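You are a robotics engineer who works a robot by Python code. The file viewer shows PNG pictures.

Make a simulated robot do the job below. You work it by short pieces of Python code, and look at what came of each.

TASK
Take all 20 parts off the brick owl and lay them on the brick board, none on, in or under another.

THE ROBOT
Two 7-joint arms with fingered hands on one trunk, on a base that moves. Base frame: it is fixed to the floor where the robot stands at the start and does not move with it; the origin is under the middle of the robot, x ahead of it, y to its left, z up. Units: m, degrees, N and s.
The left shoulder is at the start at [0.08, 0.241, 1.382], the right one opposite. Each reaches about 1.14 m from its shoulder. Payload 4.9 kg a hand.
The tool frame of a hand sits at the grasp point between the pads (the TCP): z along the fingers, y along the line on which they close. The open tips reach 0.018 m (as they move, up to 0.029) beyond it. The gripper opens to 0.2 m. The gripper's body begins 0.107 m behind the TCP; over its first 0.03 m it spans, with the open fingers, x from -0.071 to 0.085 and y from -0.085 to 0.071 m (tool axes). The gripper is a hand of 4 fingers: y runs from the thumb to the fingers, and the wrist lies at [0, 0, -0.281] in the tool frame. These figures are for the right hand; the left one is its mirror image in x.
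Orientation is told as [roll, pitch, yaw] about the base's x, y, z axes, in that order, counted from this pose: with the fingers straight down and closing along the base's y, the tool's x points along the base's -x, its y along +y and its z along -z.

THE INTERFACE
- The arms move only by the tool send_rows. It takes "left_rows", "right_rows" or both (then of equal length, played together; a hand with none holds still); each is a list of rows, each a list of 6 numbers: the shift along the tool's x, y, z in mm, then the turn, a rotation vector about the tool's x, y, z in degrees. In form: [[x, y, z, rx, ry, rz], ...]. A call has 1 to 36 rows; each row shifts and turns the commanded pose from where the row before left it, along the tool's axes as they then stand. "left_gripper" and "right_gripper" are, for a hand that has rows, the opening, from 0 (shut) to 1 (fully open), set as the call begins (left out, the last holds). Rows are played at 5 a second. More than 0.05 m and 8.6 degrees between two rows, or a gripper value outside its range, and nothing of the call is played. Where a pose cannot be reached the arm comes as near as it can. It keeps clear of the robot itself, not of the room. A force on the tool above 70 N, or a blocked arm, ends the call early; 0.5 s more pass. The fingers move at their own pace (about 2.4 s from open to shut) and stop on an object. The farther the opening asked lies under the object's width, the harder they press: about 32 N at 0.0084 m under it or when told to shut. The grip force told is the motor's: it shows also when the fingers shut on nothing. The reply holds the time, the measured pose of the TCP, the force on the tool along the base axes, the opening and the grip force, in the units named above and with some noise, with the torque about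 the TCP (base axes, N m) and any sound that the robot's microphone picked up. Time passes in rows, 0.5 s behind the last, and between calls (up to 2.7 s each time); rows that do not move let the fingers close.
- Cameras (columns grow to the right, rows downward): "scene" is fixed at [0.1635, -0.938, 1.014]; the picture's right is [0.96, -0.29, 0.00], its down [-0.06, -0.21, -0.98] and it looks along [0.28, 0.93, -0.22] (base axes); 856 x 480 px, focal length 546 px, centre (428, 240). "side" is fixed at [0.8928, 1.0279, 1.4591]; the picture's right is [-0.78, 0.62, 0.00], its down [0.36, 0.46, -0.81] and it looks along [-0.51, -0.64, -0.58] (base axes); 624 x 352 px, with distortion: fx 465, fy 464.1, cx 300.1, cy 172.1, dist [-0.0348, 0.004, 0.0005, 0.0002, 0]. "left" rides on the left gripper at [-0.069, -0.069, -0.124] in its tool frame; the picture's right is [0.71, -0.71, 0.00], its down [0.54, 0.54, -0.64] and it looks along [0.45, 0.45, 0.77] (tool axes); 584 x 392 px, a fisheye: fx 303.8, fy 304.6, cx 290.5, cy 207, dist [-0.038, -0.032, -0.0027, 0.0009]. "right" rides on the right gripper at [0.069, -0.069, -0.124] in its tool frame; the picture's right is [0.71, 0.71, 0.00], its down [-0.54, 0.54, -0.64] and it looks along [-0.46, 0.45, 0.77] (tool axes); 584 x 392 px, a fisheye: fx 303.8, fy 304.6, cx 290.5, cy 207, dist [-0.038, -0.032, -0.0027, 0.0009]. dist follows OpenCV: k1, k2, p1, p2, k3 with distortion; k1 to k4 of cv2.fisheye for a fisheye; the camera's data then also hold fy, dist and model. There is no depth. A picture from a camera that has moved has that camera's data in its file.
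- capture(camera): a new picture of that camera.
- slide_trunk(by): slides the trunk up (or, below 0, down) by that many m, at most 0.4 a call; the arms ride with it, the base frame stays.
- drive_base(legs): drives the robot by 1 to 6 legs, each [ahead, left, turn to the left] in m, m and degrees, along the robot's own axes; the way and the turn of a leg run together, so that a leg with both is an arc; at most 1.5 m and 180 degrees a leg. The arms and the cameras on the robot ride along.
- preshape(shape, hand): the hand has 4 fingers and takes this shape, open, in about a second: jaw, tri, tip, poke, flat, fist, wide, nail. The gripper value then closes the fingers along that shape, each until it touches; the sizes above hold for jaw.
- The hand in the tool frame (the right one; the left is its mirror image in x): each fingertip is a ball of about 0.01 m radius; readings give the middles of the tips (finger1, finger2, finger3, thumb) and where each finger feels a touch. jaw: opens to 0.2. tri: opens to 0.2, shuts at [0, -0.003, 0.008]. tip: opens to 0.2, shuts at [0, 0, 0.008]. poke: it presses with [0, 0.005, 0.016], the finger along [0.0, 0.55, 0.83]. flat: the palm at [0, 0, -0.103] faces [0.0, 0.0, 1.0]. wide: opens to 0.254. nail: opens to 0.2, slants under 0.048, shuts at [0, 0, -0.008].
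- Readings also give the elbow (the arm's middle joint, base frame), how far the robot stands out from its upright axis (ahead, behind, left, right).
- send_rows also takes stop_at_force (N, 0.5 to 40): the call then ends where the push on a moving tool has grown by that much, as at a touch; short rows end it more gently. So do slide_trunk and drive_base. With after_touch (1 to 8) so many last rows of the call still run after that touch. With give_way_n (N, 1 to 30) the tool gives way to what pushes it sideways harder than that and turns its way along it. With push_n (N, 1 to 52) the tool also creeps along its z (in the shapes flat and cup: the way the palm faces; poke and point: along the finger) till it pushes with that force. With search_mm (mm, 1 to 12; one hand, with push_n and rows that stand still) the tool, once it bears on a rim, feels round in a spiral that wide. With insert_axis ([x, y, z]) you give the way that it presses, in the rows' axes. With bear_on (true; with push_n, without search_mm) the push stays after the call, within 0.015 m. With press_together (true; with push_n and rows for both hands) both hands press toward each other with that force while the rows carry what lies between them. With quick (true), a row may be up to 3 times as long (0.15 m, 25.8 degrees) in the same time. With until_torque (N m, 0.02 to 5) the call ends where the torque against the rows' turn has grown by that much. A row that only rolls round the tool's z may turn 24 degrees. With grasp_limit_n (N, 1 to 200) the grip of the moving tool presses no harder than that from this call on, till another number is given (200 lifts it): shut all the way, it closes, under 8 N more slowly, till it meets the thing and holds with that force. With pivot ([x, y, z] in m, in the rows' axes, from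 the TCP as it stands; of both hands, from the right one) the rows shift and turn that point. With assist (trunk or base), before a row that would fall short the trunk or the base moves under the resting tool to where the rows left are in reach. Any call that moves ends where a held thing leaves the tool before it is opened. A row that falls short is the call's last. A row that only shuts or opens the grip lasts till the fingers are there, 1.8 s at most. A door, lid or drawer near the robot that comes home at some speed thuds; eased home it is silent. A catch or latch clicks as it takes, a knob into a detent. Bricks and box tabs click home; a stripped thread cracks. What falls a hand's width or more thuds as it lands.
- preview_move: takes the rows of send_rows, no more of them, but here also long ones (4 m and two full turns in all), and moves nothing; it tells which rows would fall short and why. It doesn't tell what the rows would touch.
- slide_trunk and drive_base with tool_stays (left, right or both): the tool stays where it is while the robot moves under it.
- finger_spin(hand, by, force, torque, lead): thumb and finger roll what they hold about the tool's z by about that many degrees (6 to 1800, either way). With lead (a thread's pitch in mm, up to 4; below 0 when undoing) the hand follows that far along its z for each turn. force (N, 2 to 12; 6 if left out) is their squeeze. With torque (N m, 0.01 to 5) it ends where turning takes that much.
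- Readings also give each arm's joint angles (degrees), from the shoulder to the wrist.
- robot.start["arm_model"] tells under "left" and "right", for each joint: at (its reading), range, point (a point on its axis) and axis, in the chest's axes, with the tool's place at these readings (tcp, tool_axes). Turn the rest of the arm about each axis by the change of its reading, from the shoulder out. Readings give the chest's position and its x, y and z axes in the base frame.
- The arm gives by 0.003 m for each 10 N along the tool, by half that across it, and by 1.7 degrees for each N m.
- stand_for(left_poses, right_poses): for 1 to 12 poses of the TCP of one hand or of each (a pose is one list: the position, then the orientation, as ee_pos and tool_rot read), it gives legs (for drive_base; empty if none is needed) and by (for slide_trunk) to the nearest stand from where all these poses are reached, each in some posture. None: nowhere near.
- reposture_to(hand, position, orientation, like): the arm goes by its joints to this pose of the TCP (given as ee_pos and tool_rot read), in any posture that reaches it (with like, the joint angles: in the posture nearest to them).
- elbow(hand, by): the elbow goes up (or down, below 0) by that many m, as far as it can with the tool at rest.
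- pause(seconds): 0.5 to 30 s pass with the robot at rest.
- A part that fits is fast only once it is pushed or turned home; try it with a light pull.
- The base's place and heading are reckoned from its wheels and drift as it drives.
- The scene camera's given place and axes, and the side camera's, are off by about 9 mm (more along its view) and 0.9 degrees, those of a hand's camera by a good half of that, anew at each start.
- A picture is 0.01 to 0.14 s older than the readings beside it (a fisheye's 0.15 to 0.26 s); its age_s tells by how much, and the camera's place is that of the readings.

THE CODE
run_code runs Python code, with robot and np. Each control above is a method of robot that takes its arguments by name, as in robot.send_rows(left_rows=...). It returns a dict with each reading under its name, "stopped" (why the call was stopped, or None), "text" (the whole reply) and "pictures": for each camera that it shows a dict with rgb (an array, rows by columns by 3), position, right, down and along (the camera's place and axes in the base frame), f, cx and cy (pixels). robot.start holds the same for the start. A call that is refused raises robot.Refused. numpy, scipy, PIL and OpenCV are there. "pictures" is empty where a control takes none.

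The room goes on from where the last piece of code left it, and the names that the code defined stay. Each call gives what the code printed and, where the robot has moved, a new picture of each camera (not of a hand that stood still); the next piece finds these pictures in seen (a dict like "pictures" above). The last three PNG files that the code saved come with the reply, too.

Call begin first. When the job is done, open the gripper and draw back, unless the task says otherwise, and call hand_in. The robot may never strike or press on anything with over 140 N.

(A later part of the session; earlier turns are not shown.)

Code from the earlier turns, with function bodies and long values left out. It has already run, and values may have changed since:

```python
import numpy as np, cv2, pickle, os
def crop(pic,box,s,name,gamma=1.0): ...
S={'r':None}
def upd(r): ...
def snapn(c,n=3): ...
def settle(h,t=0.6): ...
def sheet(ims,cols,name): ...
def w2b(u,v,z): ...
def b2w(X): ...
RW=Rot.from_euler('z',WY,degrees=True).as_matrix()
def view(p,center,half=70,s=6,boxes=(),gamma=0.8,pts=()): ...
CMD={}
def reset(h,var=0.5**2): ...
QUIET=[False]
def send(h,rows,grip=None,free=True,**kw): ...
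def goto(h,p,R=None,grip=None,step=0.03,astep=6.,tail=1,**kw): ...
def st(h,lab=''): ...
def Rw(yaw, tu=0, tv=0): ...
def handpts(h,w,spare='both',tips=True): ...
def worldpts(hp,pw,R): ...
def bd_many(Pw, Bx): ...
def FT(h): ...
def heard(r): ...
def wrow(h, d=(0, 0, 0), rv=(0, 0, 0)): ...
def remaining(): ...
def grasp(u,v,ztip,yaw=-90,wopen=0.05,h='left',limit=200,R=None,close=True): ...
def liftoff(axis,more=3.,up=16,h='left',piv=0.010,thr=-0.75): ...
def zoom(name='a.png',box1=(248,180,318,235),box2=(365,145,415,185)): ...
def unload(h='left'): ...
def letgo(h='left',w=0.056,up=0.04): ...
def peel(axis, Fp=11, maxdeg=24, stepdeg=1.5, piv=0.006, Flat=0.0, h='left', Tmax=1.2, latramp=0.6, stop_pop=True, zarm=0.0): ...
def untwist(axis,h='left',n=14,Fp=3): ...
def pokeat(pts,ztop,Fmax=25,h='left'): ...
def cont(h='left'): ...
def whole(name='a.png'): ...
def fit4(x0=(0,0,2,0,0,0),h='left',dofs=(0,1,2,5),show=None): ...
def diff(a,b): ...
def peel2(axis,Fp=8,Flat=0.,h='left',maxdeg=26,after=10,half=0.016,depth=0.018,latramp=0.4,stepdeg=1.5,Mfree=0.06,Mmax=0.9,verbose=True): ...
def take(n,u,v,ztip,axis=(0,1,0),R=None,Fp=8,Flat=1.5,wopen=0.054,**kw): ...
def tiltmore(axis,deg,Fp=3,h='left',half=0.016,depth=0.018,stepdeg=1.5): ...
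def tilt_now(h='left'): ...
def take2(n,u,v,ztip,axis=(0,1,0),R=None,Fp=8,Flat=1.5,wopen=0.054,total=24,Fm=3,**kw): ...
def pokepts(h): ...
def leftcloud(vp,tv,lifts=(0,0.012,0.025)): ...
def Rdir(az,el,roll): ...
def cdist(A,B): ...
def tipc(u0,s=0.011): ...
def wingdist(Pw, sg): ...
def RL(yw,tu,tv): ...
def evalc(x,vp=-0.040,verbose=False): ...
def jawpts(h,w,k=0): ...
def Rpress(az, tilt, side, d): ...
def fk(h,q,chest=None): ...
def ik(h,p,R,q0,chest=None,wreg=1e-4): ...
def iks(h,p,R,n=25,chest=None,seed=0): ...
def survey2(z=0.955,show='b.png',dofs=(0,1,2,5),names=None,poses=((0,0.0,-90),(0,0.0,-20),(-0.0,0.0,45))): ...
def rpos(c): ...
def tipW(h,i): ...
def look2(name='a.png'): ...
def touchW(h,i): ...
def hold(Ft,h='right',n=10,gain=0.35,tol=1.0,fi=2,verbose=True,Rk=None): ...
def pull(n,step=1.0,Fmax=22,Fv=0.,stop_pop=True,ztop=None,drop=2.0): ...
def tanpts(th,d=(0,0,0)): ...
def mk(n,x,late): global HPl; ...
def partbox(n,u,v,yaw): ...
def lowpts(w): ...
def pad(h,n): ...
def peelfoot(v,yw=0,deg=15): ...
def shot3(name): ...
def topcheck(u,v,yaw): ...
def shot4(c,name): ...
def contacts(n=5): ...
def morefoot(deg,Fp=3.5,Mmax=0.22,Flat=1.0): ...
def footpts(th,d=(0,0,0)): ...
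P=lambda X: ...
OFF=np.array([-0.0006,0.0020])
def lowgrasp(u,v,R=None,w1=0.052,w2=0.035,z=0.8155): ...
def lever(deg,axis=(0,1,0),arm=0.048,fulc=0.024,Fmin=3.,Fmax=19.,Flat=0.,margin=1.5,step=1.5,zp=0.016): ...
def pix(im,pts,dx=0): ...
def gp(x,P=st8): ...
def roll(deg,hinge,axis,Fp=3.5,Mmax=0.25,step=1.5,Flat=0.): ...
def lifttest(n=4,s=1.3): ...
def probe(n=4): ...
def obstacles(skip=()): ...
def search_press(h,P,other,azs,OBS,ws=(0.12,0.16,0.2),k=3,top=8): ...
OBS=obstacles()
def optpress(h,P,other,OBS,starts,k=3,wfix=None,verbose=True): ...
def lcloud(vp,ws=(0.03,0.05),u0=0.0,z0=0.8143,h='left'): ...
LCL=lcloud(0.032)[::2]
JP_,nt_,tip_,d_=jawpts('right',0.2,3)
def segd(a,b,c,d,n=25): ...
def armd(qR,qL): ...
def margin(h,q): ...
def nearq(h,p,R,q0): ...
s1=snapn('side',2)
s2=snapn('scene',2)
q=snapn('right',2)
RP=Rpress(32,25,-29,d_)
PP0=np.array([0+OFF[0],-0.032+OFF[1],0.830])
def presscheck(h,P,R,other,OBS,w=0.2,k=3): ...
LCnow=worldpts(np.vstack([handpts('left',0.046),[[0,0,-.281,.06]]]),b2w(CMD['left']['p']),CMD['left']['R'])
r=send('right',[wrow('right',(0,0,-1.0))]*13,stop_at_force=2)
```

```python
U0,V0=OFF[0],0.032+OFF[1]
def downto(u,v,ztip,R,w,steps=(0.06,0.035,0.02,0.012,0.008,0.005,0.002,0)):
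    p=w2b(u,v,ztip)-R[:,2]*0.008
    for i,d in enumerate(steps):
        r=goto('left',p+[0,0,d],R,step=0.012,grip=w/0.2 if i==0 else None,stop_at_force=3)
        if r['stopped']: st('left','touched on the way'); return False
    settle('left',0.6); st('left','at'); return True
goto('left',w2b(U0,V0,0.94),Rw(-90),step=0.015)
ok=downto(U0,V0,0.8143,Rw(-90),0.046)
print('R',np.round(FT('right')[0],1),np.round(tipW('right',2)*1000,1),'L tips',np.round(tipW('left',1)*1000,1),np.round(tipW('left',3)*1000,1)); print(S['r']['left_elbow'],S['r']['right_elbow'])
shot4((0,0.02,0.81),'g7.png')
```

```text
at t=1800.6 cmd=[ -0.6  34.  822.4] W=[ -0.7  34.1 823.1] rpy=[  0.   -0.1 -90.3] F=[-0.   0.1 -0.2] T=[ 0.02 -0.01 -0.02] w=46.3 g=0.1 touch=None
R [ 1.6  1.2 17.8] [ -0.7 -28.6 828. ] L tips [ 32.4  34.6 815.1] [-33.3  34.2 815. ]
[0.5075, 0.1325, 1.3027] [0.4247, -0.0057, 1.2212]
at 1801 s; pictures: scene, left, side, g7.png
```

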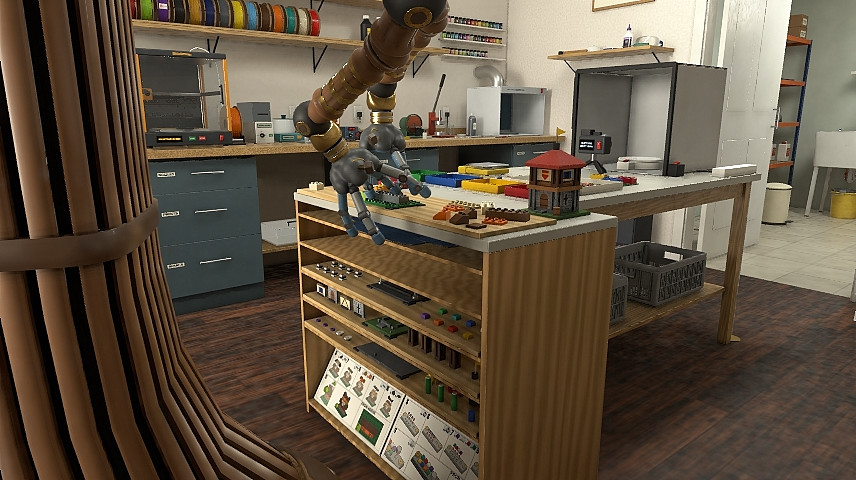

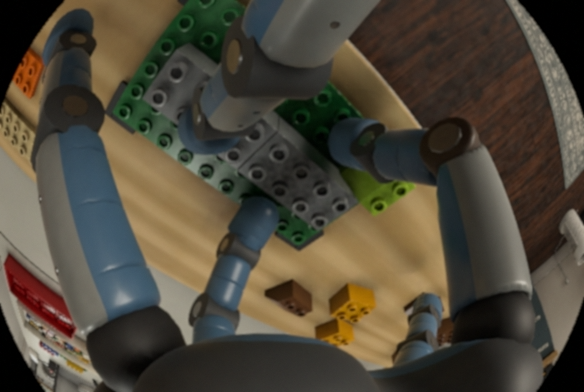

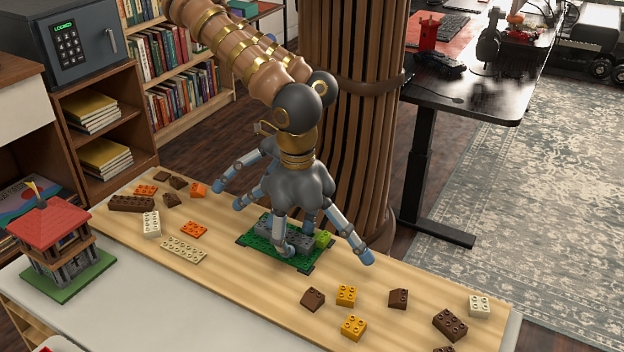

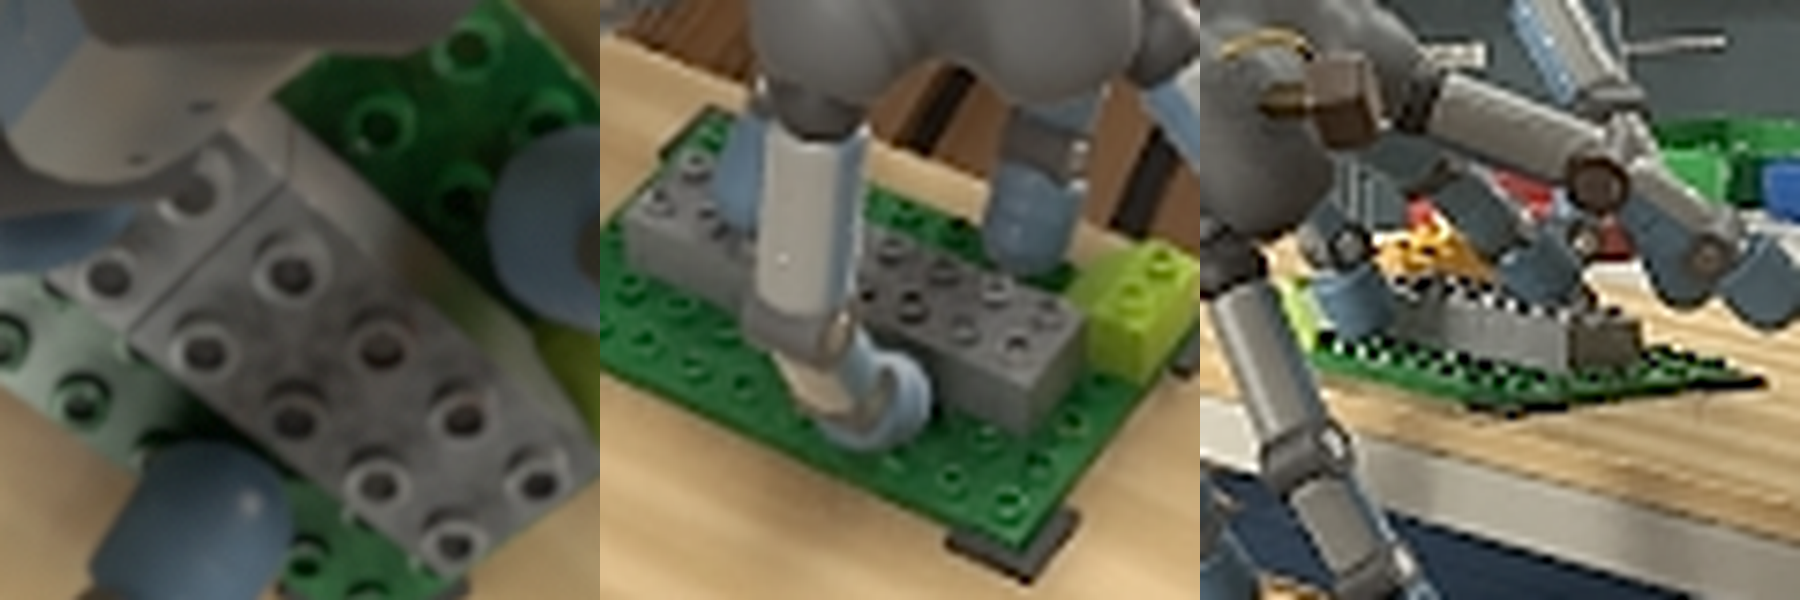

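```python
upd(robot.elbow(hand='left',by=0.05)); print(S['r']['left_elbow'],S['r']['stopped']); reset('left')
goto('left',w2b(U0+0.004,V0,0.8137+0.008),Rw(-90),step=0.002,stop_at_force=3); settle('left',0.6); print('tip',np.round(tipW('left',3)*1000,1),np.round(FT('left')[0],1))
def pushto(f,n=12):
    QUIET[0]=True
    for i in range(n):
        F,T=FT('left')
        if -F[0]>f-0.8: break
        r=send('left',[wrow('left',(float(np.clip((f+F[0])*0.25,0.3,1.0)),0,float(np.clip(F[2]*0.15,-.4,.4))))]+[[0]*6]*3,free=False)
        print('  push',np.round(FT('left')[0],1),'R',np.round(FT('right')[0],1),np.round(tipW('left',3)*1000,1),touchW('left',3),'w %.1f'%(r['left_grip_width']*1000),heard(r),r['stopped'] or '')
        if r['stopped'] or heard(r): break
    QUIET[0]=False
pushto(8)
```

```text
[0.5247, 0.1688, 1.3569] None
tip [-28.2  33.8 813.3] [0.1 0.1 0.4]
  push [-0.5 -0.1  1.7] R [-5.1 -1.7  7.5] [-27.   33.6 812.7] None w 46.3 [] 
  push [ 0.3 -0.2  1.7] R [-5.3 -2.1  7.8] [-25.5  34.2 813.1] None w 46.3 [] 
  push [ 0.6 -0.2  2.5] R [-5.1 -1.8  7.4] [-25.6  34.2 813.1] None w 46.4 [] 
  push [-0.4 -0.1  0.5] R [-5.9 -2.2  8. ] [-25.3  34.1 815.5] None w 46.3 [] 
  push [-1.   0.1  0.7] R [-5.4 -1.9  7.5] [-24.4  34.1 815.2] None w 46.4 [] 
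  push [-1.8  0.   1.6] R [-5.1 -1.6  7.4] [-24.7  33.5 814.9] None w 46.2 [] 
  push [-2.1 -0.1  1.7] R [-5.2 -1.7  7.3] [-24.   34.2 814.9] None w 46.0 [] 
  push [-3.   0.1  2.3] R [-5.2 -1.6  7.4] [-22.9  34.7 815.6] None w 46.4 [] 
  push [-3.5 -0.2  3.2] R [-4.7 -1.7  7. ] [-22.3  34.3 815.6] None w 46.3 [] 
  push [-4.4  0.1  3.9] R [-4.9 -1.5  7.5] [-20.9  35.5 816. ] None w 46.7 [] 
  push [-4.3 -0.2  4. ] R [-4.8 -1.5  7.4] [-21.3  34.9 816.9] None w 46.8 [] 
  push [-4.9  0.2  4. ] R [-5.1 -1.4  7.2] [-21.5  34.4 818.2] None w 46.8 []
at 1815 s; pictures: scene, right, left, side
```

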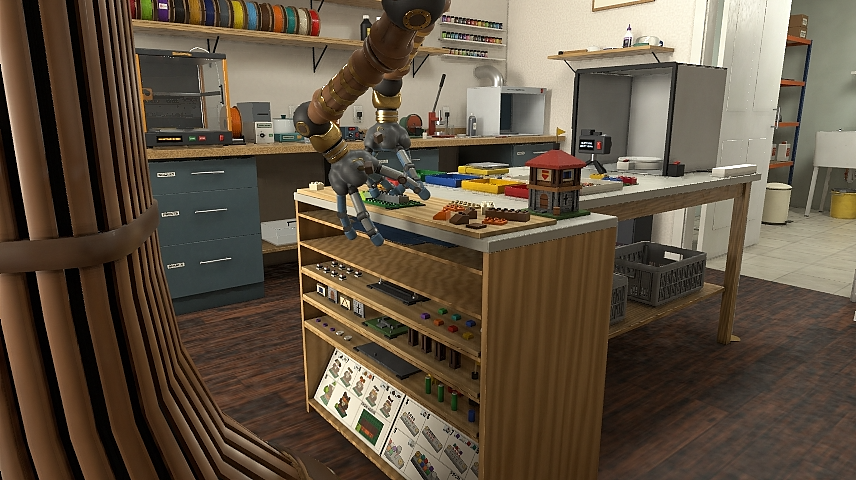

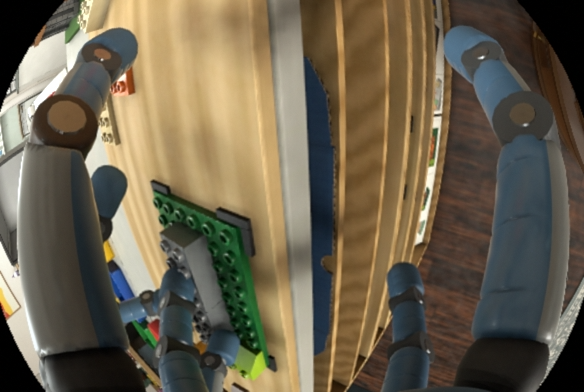

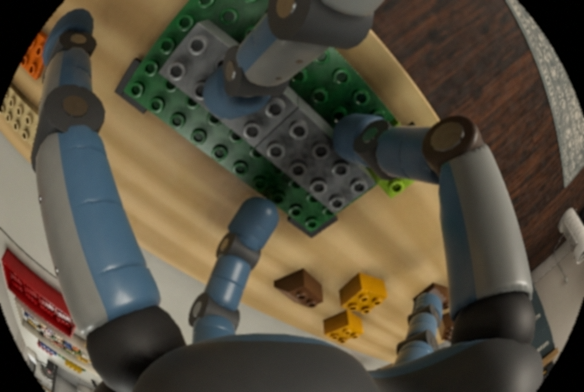

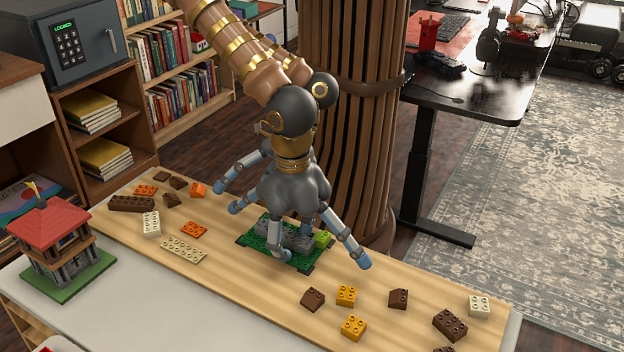

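```python
def both(n=3):
    for i in range(n):
        r=settle('right',0.5)
        print('  R',np.round(FT('right')[0],1),np.round(np.array(r['right_contact_force'])@RW,1),np.round(FT('right')[1],2),np.round(tipW('right',2)*1000,1),touchW('right',2),'| L',np.round(FT('left')[0],1),np.round(np.array(r['left_contact_force'])@RW,1),np.round(FT('left')[1],2),np.round(tipW('left',3)*1000,1),touchW('left',3),touchW('left',1))
both(4); st('right'); print(S['r']['right_fingertips'],S['r']['left_fingertips'])
shot4((0,0.0,0.81),'g8.png')
send('left',[wrow('left',(-2,0,0.3))]*5+[[0]*6]*3,free=False); print('left back'); both(4); st('right'); print(S['r']['right_fingertips'])
shot4((0,0.0,0.81),'g9.png')
```

```text
R [-4.9 -1.8  7.2] [-8.4 -3.5 10.9] [ 1.07 -1.05  0.56] [ -1.  -29.7 821.9] None | L [-5.2  0.1  4.3] [-4.8 -0.3  6.9] [-0.    0.45  0.01] [-21.5  34.4 818.2] None None
  R [-4.8 -1.9  6.8] [-1.5 -0.2  4.6] [ 0.28 -0.31  0.02] [ -0.9 -29.6 821.9] [ -1.2 -28.8 819.1] | L [-4.8  0.2  3.4] [-4.3  0.7  1.2] [ 0.   -0.11 -0.02] [-21.5  34.4 818.2] None None
  R [-5.4 -1.8  7.4] [-8.6 -4.4 10.8] [ 1.08 -1.08  0.6 ] [ -0.9 -29.6 821.9] None | L [-4.7  0.1  3.9] [-5.6  0.1  6.9] [0.03 0.48 0.04] [-21.5  34.4 818.2] None None
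  R [-4.8 -1.3  7.4] [-1.1 -0.   3.7] [ 0.23 -0.36  0.03] [ -0.9 -29.6 821.9] [ -1.  -29.1 819.2] | L [-4.8 -0.2  4. ] [-3.7  0.6  1.1] [-0.03 -0.16  0.  ] [-21.5  34.4 818.2] None None
 t=1817.2 cmd=[ -78.9 -102.8  784.5] W=[ -80.5 -102.2  787.4] rpy=[-31.4 -20.4  45.1] F=[-4.8 -1.3  7.4] T=[ 0.23 -0.36  0.03] w=199.3 g=0.1 touch=[None, None, [-112.2, 0.1, 9.1], None]
[[0.1085, -0.0008, 0.0077], [-0.0001, 0.1093, 0.0077], [-0.1129, -0.0016, 0.0071], [-0.0001, -0.1097, 0.0079]] [[-0.1461, 0.0, -0.0134], [-0.0003, 0.0332, 0.0083], [0.1466, -0.0003, -0.0128], [-0.0007, -0.0358, 0.0083]]
left back
  R [-3.  -0.8  9.3] [-3.1 -1.1  8.7] [ 0.75 -0.86  0.14] [ -1.6 -30.1 821.6] [  3.5 -26.1 818.1] | L [-0.4  0.4  0.2] [-0.7 -0.1  0. ] [ 0.01 -0.    0.01] [-26.5  33.9 818.8] None None
  R [-2.9 -0.7  9.5] [-1.5 -2.7 10.4] [ 0.76 -0.9   0.15] [ -1.5 -30.  820.4] [  1.8 -27.  817.7] | L [ 0.1  0.  -0.1] [-0.2 -0.3 -0.7] [ 0.03 -0.   -0.02] [-26.6  34.  818.9] None None
  R [-2.5 -0.5  9.9] [-1.  -0.7  9.7] [ 0.78 -0.88  0.08] [ -1.7 -28.6 821.6] [  2.2 -24.8 817.5] | L [ 0.2 -0.2 -0. ] [-0.1 -0.4  0.3] [ 0.02  0.02 -0.01] [-26.5  34.  818.7] None None
  R [-1.8 -0.3  9.9] [-2.  -0.4 10.3] [ 0.78 -0.86  0.1 ] [ -1.6 -28.7 821.5] [  2.2 -25.  817.4] | L [-0.1 -0.4 -0.1] [ 0.6  0.8 -0.4] [ 0.02 -0.02  0.  ] [-26.5  33.9 818.9] None None
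 t=1821.7 cmd=[ -78.9 -102.8  784.5] W=[ -79.6 -101.   787.8] rpy=[-31.6 -20.8  44.8] F=[-1.8 -0.3  9.9] T=[ 0.78 -0.86  0.1 ] w=199.1 g=0.1 touch=[None, None, [-114.8, 3.1, 12.2], None]
[[0.1085, -0.0008, 0.0077], [-0.0001, 0.1093, 0.0077], [-0.1113, 0.0001, 0.0073], [-0.0001, -0.1097, 0.0079]]
at 1822 s; pictures: scene, left, side, g8.png, g9.png
```

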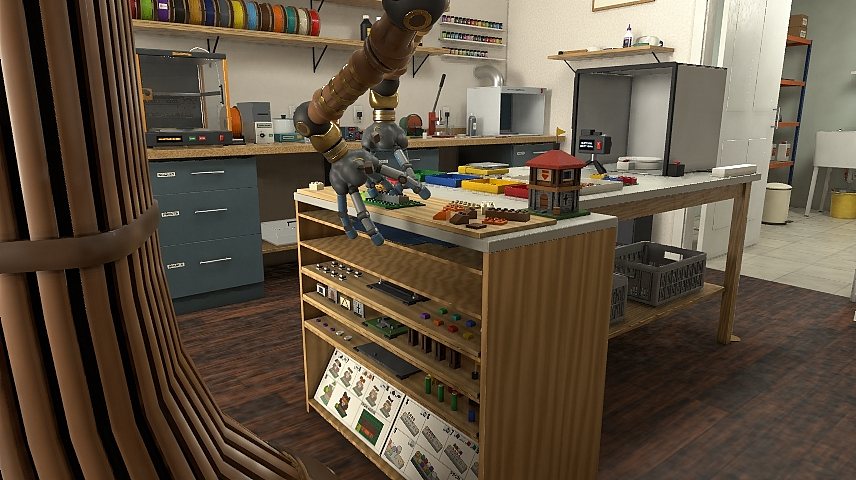

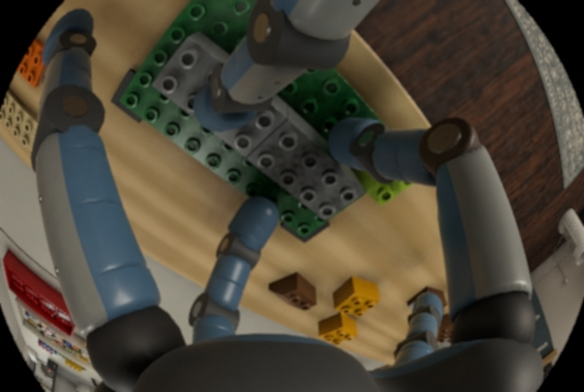

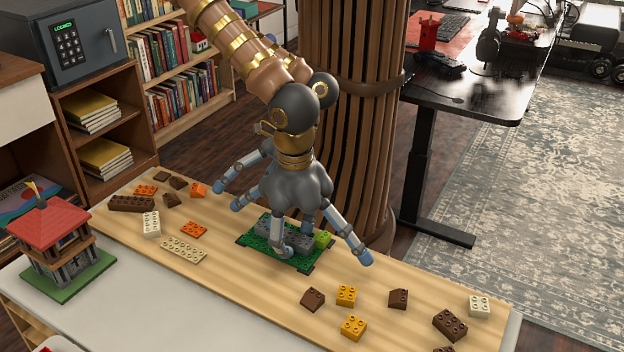

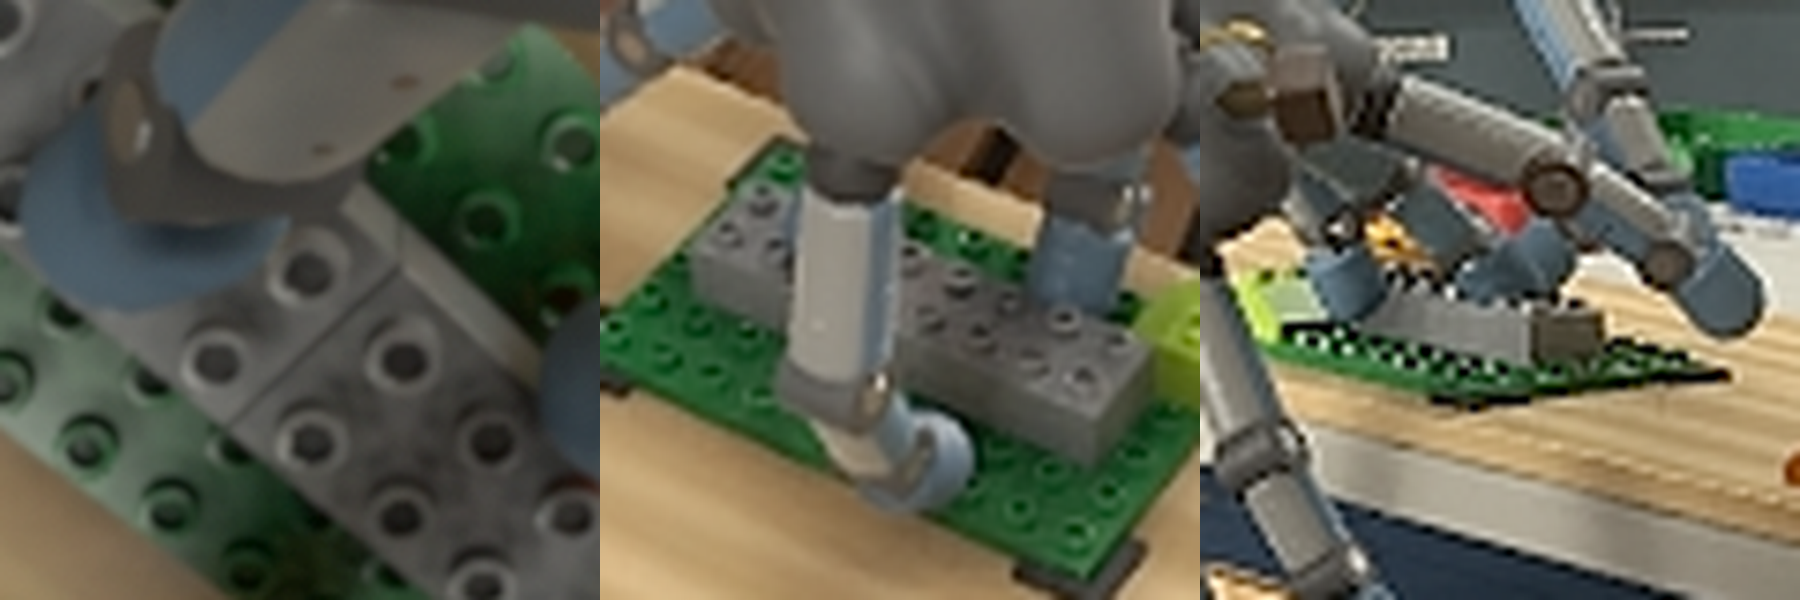

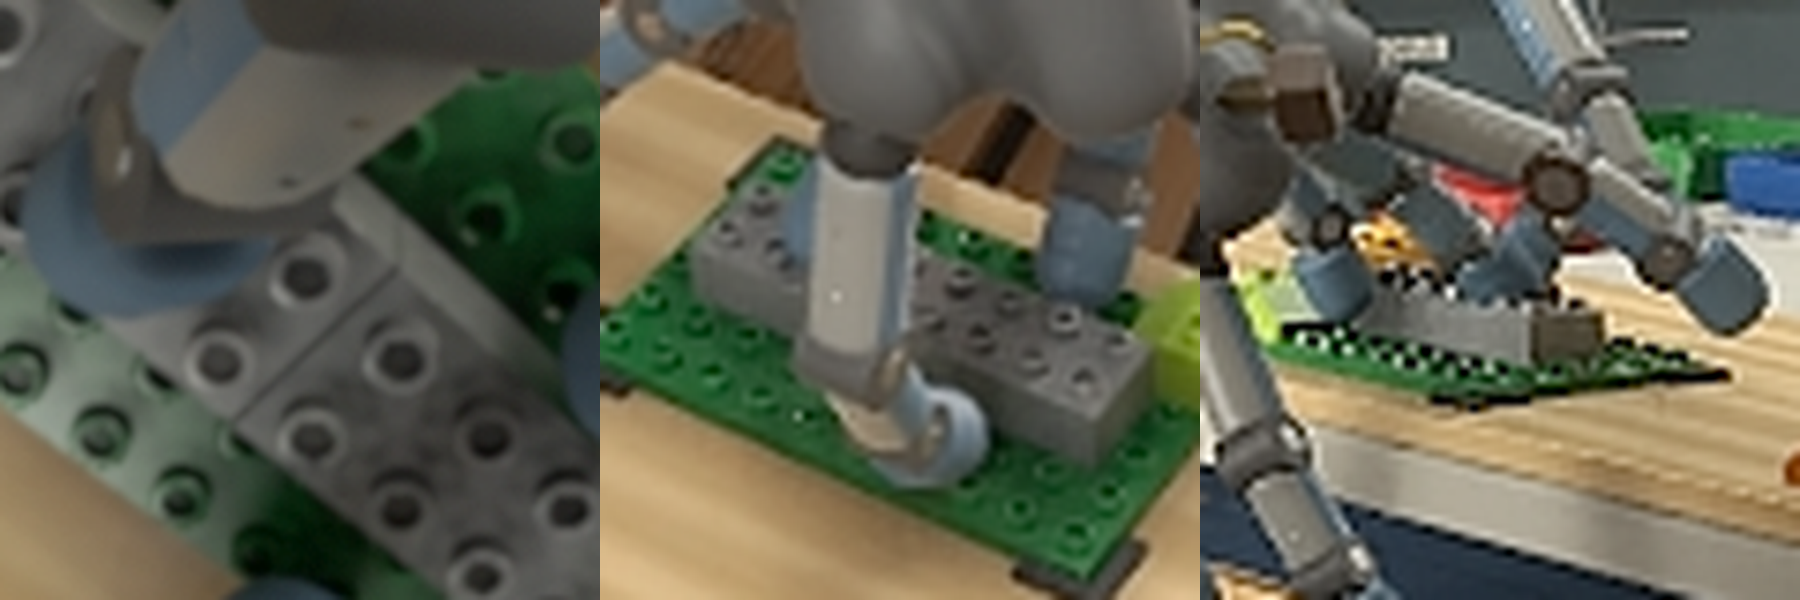

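```python
send('left',[wrow('left',(-3,0,0))]+[[0]*6]*2)
QUIET[0]=True
for i in range(9):
    r=send('right',[wrow('right',(0,0,2.0))]+[[0]*6]*2,free=False); F=FT('right')[0]; print(np.round(F,1),np.round(tipW('right',2)*1000,1),touchW('right',2),heard(r))
    if tipW('right',2)[2]>0.831 or F[2]<-0.8: break
QUIET[0]=False
```

```text
[1.3 0.6 9.4] [ -1.3 -30.6 821.6] [  1.8 -24.3 817.5] []
[0.6 1.8 8.4] [ -1.6 -30.4 822. ] [  1.9 -25.3 816.2] []
[1.2 1.5 5.9] [ -2.1 -29.1 822.3] [  1.2 -25.2 817.7] []
[1.1 2.2 4.8] [ -1.3 -30.3 822.4] [  0.2 -28.9 818.8] []
[1.5 2.2 2.6] [ -2.5 -31.2 822. ] [ -1.  -30.8 818.5] []
[0.5 1.8 1.1] [ -1.5 -32.4 822.2] [ -0.6 -32.1 819.5] []
[0.3 0.5 0.4] [ -1.6 -33.3 827.5] [  2.  -30.  821.2] []
[-0.3 -0.3 -0.1] [ -2.5 -32.9 828.4] None []
[-0.1  0.1  0.2] [ -1.2 -31.7 830.6] None []
at 1831 s; pictures: scene, right, side
```

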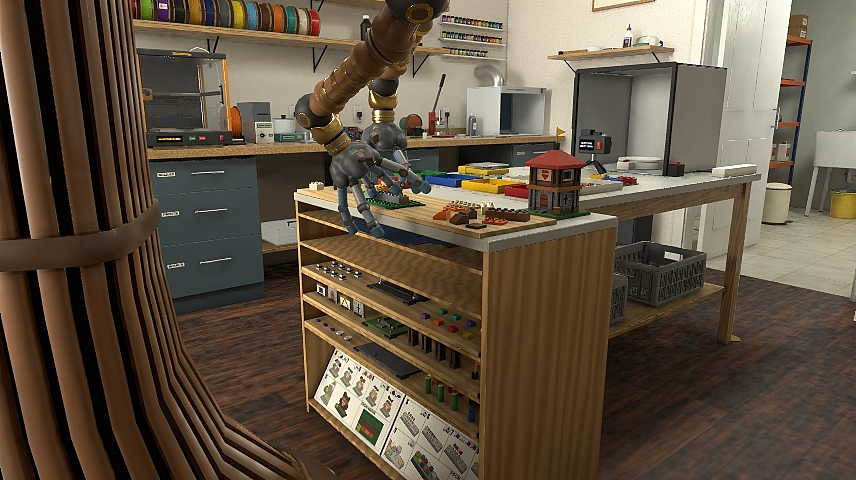

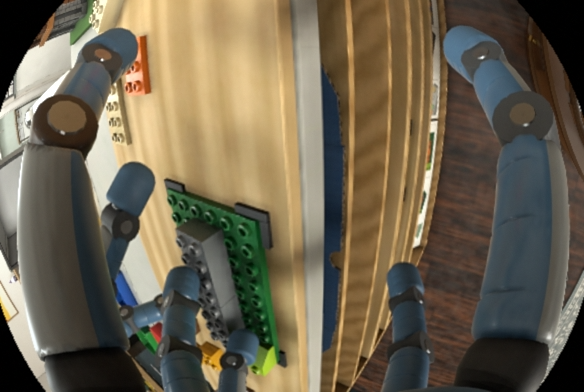

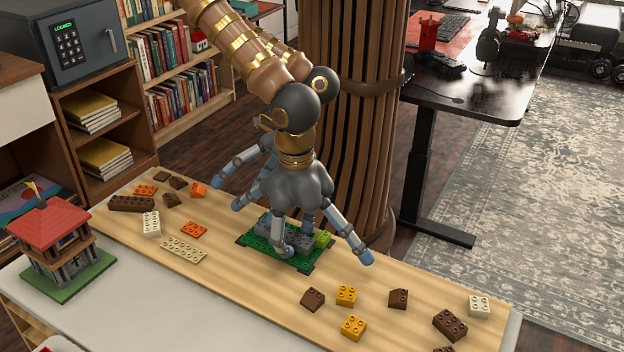

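```python
reset('right'); goto('right',rpos(PP0+[0,0,0.002]),RP,step=0.004,astep=2,stop_at_force=3)
hold((0,0,6),n=12,verbose=False); hold((0,0,16),verbose=False); both(2)
goto('left',w2b(U0+0.003,V0,0.8155+0.008),Rw(-90),step=0.002,stop_at_force=3); both(2)
QUIET[0]=True
for i in range(8):
    send('left',[wrow('left',(1.0,0,0))]+[[0]*6]*2,free=False); both(1)
    if -FT('left')[0][0]>3 or touchW('right',2) is None: break
QUIET[0]=False; both(2)
```

```text
R [ 0.2  0.6 16.1] [ 1.1  1.3 16.9] [ 1.25 -1.37 -0.03] [  0.9 -29.3 828.5] [  7.9 -22.3 822.6] | L [-0.   0.1 -0.3] [ 0.6 -0.3  0.5] [ 0.01  0.01 -0.01] [-30.1  33.3 817.8] None None
  R [ 0.8  0.5 16.7] [ 1.2  0.9 15.3] [ 1.24 -1.34  0.02] [  1.5 -29.4 828.2] [  6.5 -22.8 822. ] | L [ 0.2  0.4 -0.1] [0.3 0.3 0.2] [0.01 0.01 0.01] [-30.1  33.2 817.8] None None
  R [ 0.9  0.6 16.6] [ 2.3  0.4 15.5] [ 1.3  -1.36  0.03] [  0.1 -30.3 827.2] [  6.  -22.3 821.7] | L [ 0.4 -0.1 -0.3] [-0.2 -0.5  0.1] [ 0.03  0.02 -0.01] [-28.7  34.1 815.4] None None
  R [ 1.8  1.6 17. ] [ 1.5  2.8 16.9] [ 1.29 -1.37  0.02] [  0.3 -30.1 827.5] [  6.1 -22.1 821.4] | L [ 0.2 -0.3 -0.2] [ 1.  -0.5 -0.5] [0.   0.   0.03] [-28.7  34.1 815.4] None None
  R [ 1.8  1.9 17.1] [ 2.6  1.2 17.5] [ 1.31 -1.38 -0.02] [ -0.1 -30.  827.6] [  5.9 -21.4 821.9] | L [ 0.1 -0.3 -0.3] [-0.9 -0.5 -0.3] [-0.04 -0.04  0.  ] [-28.7  34.2 815.4] None None
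  R [ 2.1  1.2 17. ] [ 1.1  0.6 16.5] [ 1.31 -1.41  0.01] [ -0.3 -30.2 827.5] [  6.9 -21.6 822.1] | L [-0.   0.4  0.4] [-0.5  0.3 -0.4] [0.   0.   0.04] [-27.5  34.8 815.5] None None
  R [ 2.1  1.8 17.2] [ 3.3  1.9 17.4] [ 1.29 -1.37  0.  ] [ -0.1 -30.  827.8] [  6.  -22.  821.7] | L [-0.1  0.1  0. ] [ 0.5  0.5 -0.2] [-0.01  0.    0.04] [-26.3  33.2 816. ] None None
  R [ 1.8  2.3 17.8] [ 2.8  2.5 17.2] [ 1.28 -1.37  0.  ] [  0.  -29.9 827.9] [  5.9 -22.7 822.4] | L [ 0.1 -0.  -0.1] [-0.6  0.   0.4] [-0.   -0.01 -0.03] [-25.3  34.8 816.3] None None
  R [ 1.4  1.9 17. ] [ 0.6  1.6 16.8] [ 1.27 -1.42 -0.02] [ -0.3 -30.2 827.7] [  5.6 -22.  822.8] | L [ 0.3  0.  -0.1] [ 1.1 -0.3  0.1] [-0.01  0.01  0.01] [-25.2  34.5 816.4] None None
  R [-5.2 -1.5  7.3] [-8.7 -3.7 10.8] [ 1.1  -1.09  0.55] [ -3.4 -30.3 820.8] None | L [-0.7 -0.5  0.4] [-1.4  0.9  1.1] [0.   0.04 0.  ] [-23.9  34.3 815.6] None None
  R [-4.9 -1.7  7.5] [-1.4 -0.6  3.8] [ 0.24 -0.27 -0.03] [ -3.4 -30.2 820.7] [ -3.9 -29.7 818.8] | L [-1.1 -0.4  0.7] [-0.9  0.2  0.3] [ 0.02 -0.01  0.01] [-23.8  34.4 815.5] None None
  R [-5.1 -2.4  7.6] [-9.2 -3.5 10.5] [ 1.1  -1.13  0.56] [ -3.4 -30.2 820.7] None | L [-0.7  0.1  0.4] [-0.3 -0.3  1.2] [-0.04  0.09  0.02] [-23.8  34.4 815.5] None None
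at 1855 s; pictures: scene, right, left, side
```

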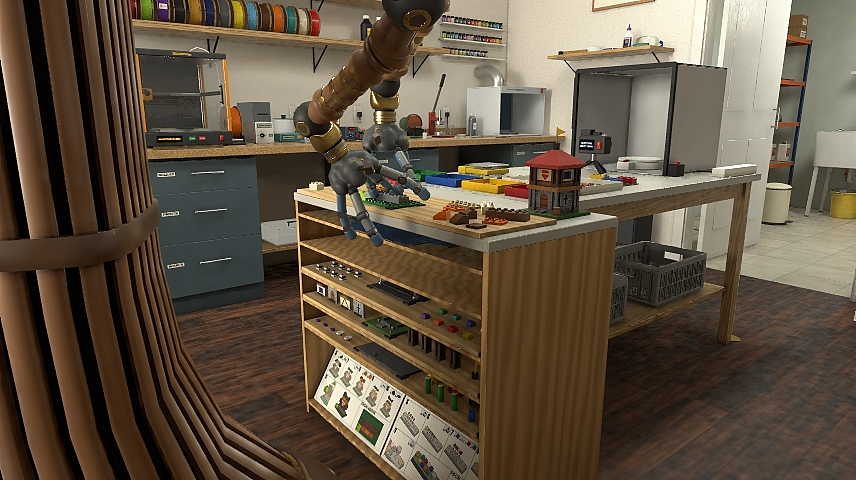

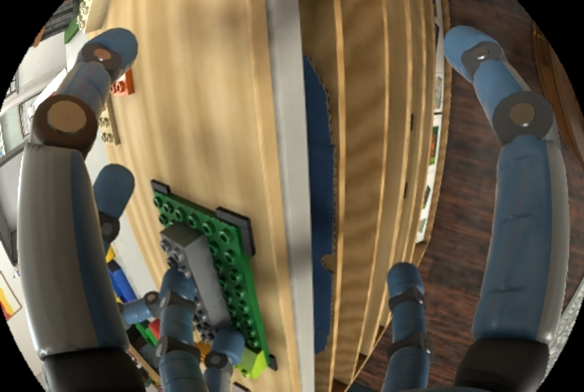

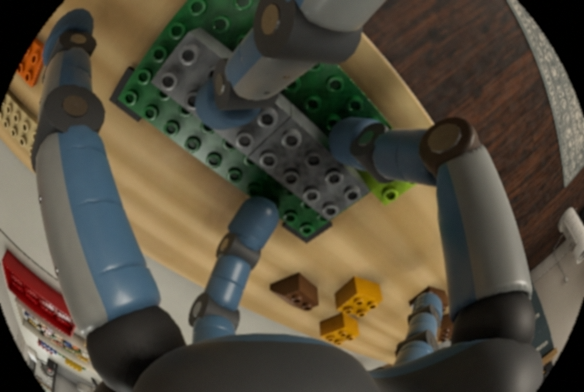

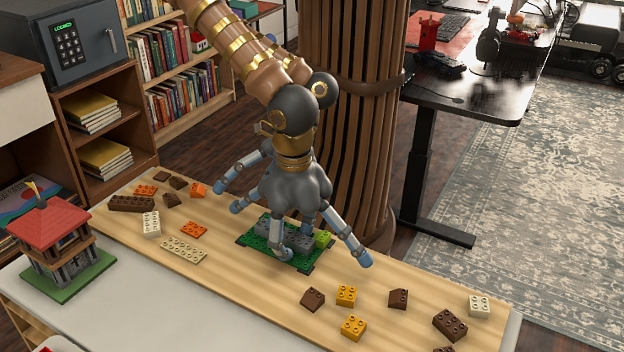

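```python
QUIET[0]=True
for i in range(9):
    r=send('right',[wrow('right',(0.3,0,2.0))]+[[0]*6]*2,free=False); F=FT('right')[0]; print(np.round(F,1),np.round(tipW('right',2)*1000,1),touchW('right',2),'L',np.round(FT('left')[0],1),np.round(tipW('left',3)*1000,1),touchW('left',3),heard(r))
    if tipW('right',2)[2]>0.833 or F[2]<-0.8: break
send('right',[wrow('right',(0,0,3.0))]*2)
both(2)
for i in range(2):
    send('left',[wrow('left',(0.5,0,0))]+[[0]*6]*2,free=False); both(2)
    if -FT('left')[0][0]>1.0: break
QUIET[0]=False
```

```text
[-5.1 -1.3  6.6] [ -1.5 -30.1 822.2] None L [-0.4 -0.2  0.3] [-23.8  34.4 815.5] None []
[-4.8 -1.6  6.3] [ -0.3 -30.2 821.3] None L [-0.5  0.   0.5] [-23.7  34.4 815.4] None []
[-4.3 -1.1  4.7] [ -2.5 -29.4 822.5] None L [-1. -0.  0.] [-23.7  34.5 815.3] None []
[-3.3 -0.3  3.8] [ -1.6 -31.1 822.8] None L [-0.6  0.2  0.6] [-23.7  34.5 815.3] None []
[-2.7 -0.8  3. ] [ -1.3 -30.5 825.3] None L [-0.8 -0.2  0.2] [-23.7  34.5 815.4] None []
[-2.8 -0.5  2.8] [  1.3 -30.1 829.1] None L [-0.3  0.1  0.8] [-23.8  34.4 815.4] None []
[-2.1 -0.2  2. ] [  1.6 -29.7 828.9] None L [-1.1 -0.2  0.1] [-23.8  34.4 815.5] None []
[-0.5  0.2  1. ] [  2.4 -29.7 829.7] None L [-0.9  0.3  0.2] [-23.7  34.5 815.5] None []
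[ 0.2 -0.3  0.4] [  3.5 -30.2 830.8] None L [-0.4  0.   0.4] [-23.7  34.5 815.5] None []
  R [0.2 0.5 0.6] [ 0.2 -0.3  0.5] [ 0.03  0.03 -0.03] [  2.7 -29.2 836. ] None | L [-0.4  0.1  0.5] [-0.6 -0.5  0.5] [-0.    0.05 -0.01] [-23.7  34.5 815.4] None None
  R [-0.1  0.  -0. ] [ 0.6 -0.7  0. ] [ 0.01 -0.   -0.03] [  2.7 -29.3 835.9] None | L [-0.5 -0.1  0.7] [ 0.1  0.3 -0.5] [-0.01  0.    0.  ] [-23.7  34.5 815.4] None None
  R [ 0.4 -0.1  0.7] [-1.1 -0.   0.7] [0.   0.   0.03] [  2.7 -29.3 835.9] None | L [-0.2 -0.3  0.4] [-1.4 -0.7 -0.2] [-0.01 -0.01 -0.01] [-23.7  34.5 815.4] None None
  R [-0.1  0.1 -0.1] [0.7 0.4 0.2] [-0.02 -0.   -0.01] [  2.7 -29.3 835.9] None | L [-0.6 -0.1  0.5] [ 0.3 -0.6  0.7] [0.02 0.03 0.01] [-23.7  34.5 815.4] None None
  R [ 0.3 -0.2 -0.2] [-0.   0.2 -0.6] [ 0.01 -0.   -0.02] [  2.7 -29.3 835.9] None | L [-0.8  0.2  0.5] [ 0.1  0.2 -0.5] [-0.    0.04  0.01] [-23.1  33.4 815.1] None None
  R [-0.2 -0.3 -0.1] [-0.3 -0.2  0.2] [ 0.04 -0.01  0.  ] [  2.7 -29.3 835.9] None | L [-0.9  0.2  0.8] [-2.2 -1.3  1.8] [0.01 0.07 0.01] [-23.1  33.4 815.1] None None
at 1866 s; pictures: scene, right, side
```

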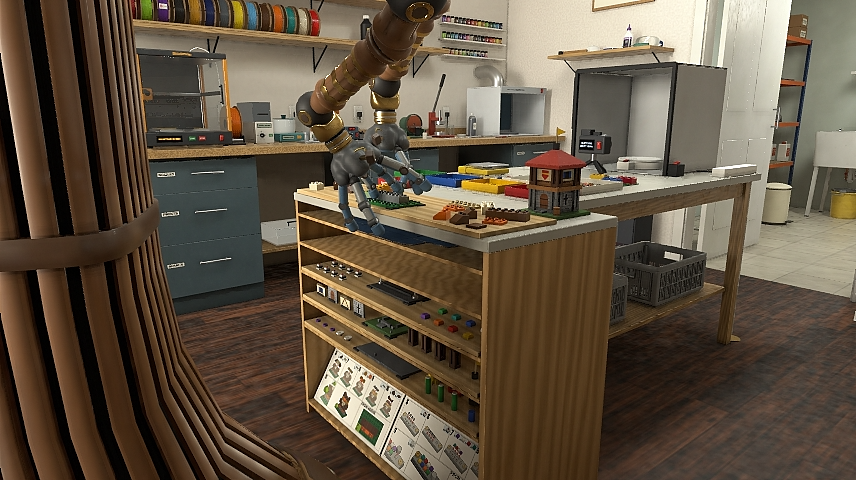

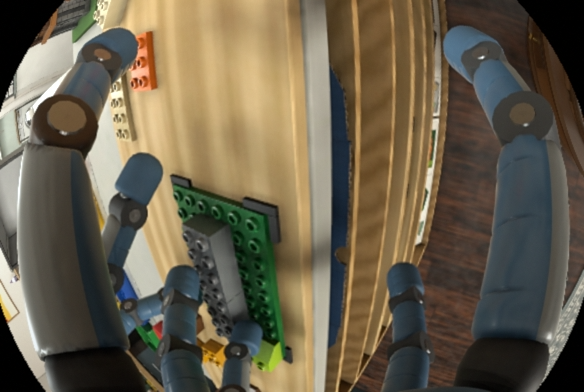

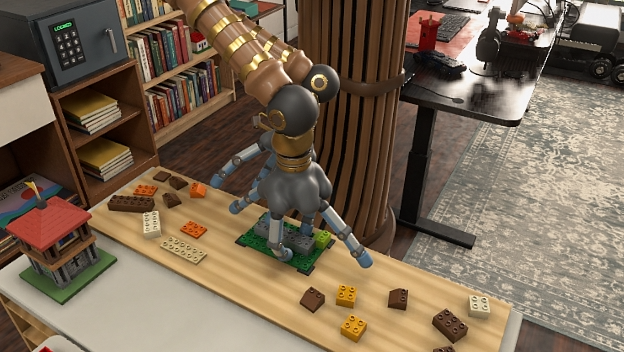

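```python
goto('left',w2b(U0,V0,0.8148+0.008),Rw(-90),step=0.003); settle('left',0.5); print(np.round(tipW('left',1)*1000,1),np.round(tipW('left',3)*1000,1))
send('left',[[0]*6]*6,grip=0.0,grasp_limit_n=6,free=False); probe(4)
print(np.round(tipW('left',1)*1000,1),np.round(tipW('left',3)*1000,1))
```

```text
[ 33.1  35.8 814.5] [-32.5  35.6 814.8]
   w 13.5 g 5.3 gap 21.2 tipz [9.9 9.7] F [-1.   0.3  4.6] T [-0.   -0.03 -0.01] [None, array([ 16.9,  34.8, 814.4]), None, array([-15.8,  35.4, 816.3])] []
   w 13.5 g 6.6 gap 21.2 tipz [9.9 9.7] F [ 0.  -0.2  4.5] T [-0.02 -0.   -0.01] [None, array([ 16.5,  34.8, 814.8]), None, array([-15. ,  35.5, 816.3])] []
   w 13.5 g 5.8 gap 21.2 tipz [9.9 9.7] F [-0.5  0.6  6. ] T [ 0.   -0.02  0.01] [None, array([ 17.2,  35. , 814.9]), None, array([-15.1,  34.9, 815.6])] []
   w 13.5 g 6.3 gap 21.2 tipz [9.9 9.7] F [-0.5 -0.   3.9] T [-0.01 -0.03  0.  ] [None, array([ 17. ,  35.7, 815. ]), None, array([-15.7,  35.7, 815.8])] []
[ 21.2  35.  815. ] [-20.   34.9 815.2]
at 1872 s; pictures: scene, left, side
```

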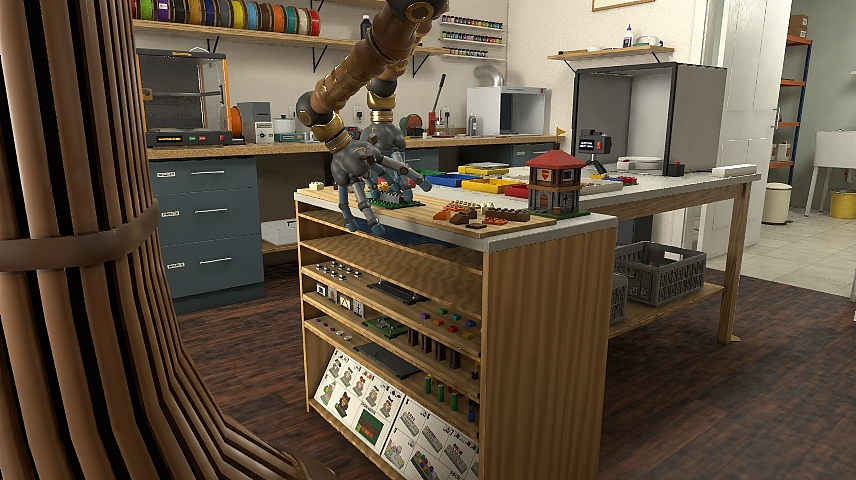

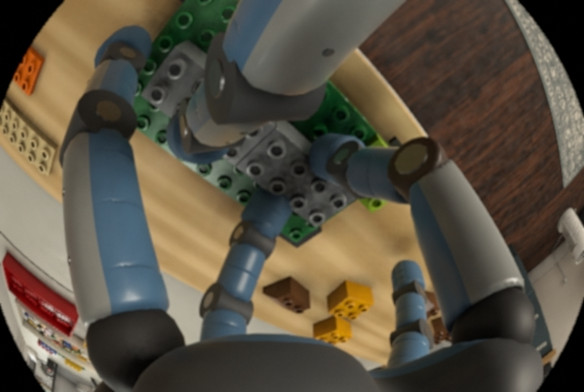

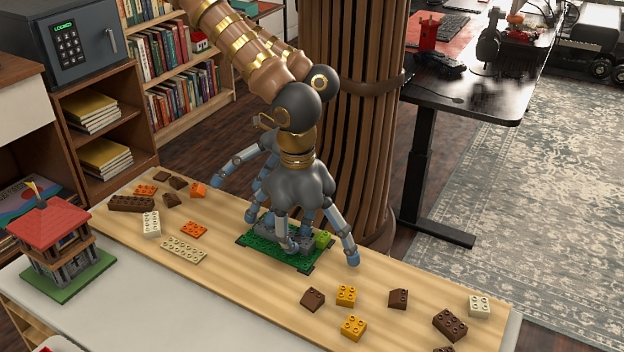

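```python
reset('right'); goto('right',rpos(PP0+[0,0,0.002]),RP,step=0.004,astep=2,stop_at_force=3)
hold((0,0,4),n=8,verbose=True); both(3)
```

```text
hold [-0.2  0.   0.2] [  1.  -30.3 832.3] None [] 
  hold [ 0.5  0.1 -0.2] [  0.2 -30.1 831.3] None [] 
  hold [0.3 0.3 0.3] [  0.9 -30.4 829.3] [ -3.9 -35.5 820.4] [] 
  hold [0.3 0.1 0.3] [ -0.1 -29.9 828.5] [ -6.1 -33.5 820.6] [] 
  hold [ 1.  -0.5  1. ] [  1.  -30.3 828. ] [ -0.7 -28.4 821.9] [] 
  hold [-0.   0.2  1.4] [  1.4 -30.6 827.3] [  2.7 -28.2 820.9] [] 
  hold [0.1 0.1 2.6] [  0.7 -31.1 827.1] [  4.4 -26.9 821.7] [] 
  hold [-0.6 -0.   4. ] [  0.2 -30.3 826.9] [  3.7 -26.2 821.9] [] 
  R [-0.   0.2  3.8] [0.6 0.7 5.6] [ 0.33 -0.35 -0.01] [ -0.7 -30.4 827.4] [  4.4 -25.9 821.3] | L [-0.5  0.1  4.1] [-1.   0.9  5. ] [-0.04 -0.01  0.01] [-20.   34.9 815.2] [-15.1  35.7 815.3] [ 16.4  35.1 815.2]
  R [1.1 0.2 3.5] [1.1 0.4 3.5] [ 0.25 -0.33 -0.06] [ -0.8 -30.5 826.8] [  5.1 -25.6 821.2] | L [-0.7  0.2  4.7] [-1.2  0.1  5.2] [-0.02  0.01 -0.03] [-20.   34.9 815.2] [-16.   35.1 815. ] [ 17.5  35.2 814.8]
  R [1.  0.6 4.1] [ 0.5 -0.5  3.4] [ 0.31 -0.31 -0.09] [ -0.4 -29.9 827.4] [  5.7 -24.3 821.8] | L [-0.2 -0.1  4.6] [-0.5  0.5  3.9] [ 0.    0.   -0.01] [-20.   35.  815.2] [-15.6  35.3 816.2] [ 17.   34.9 814.9]
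at 1881 s; pictures: scene, right, side
```

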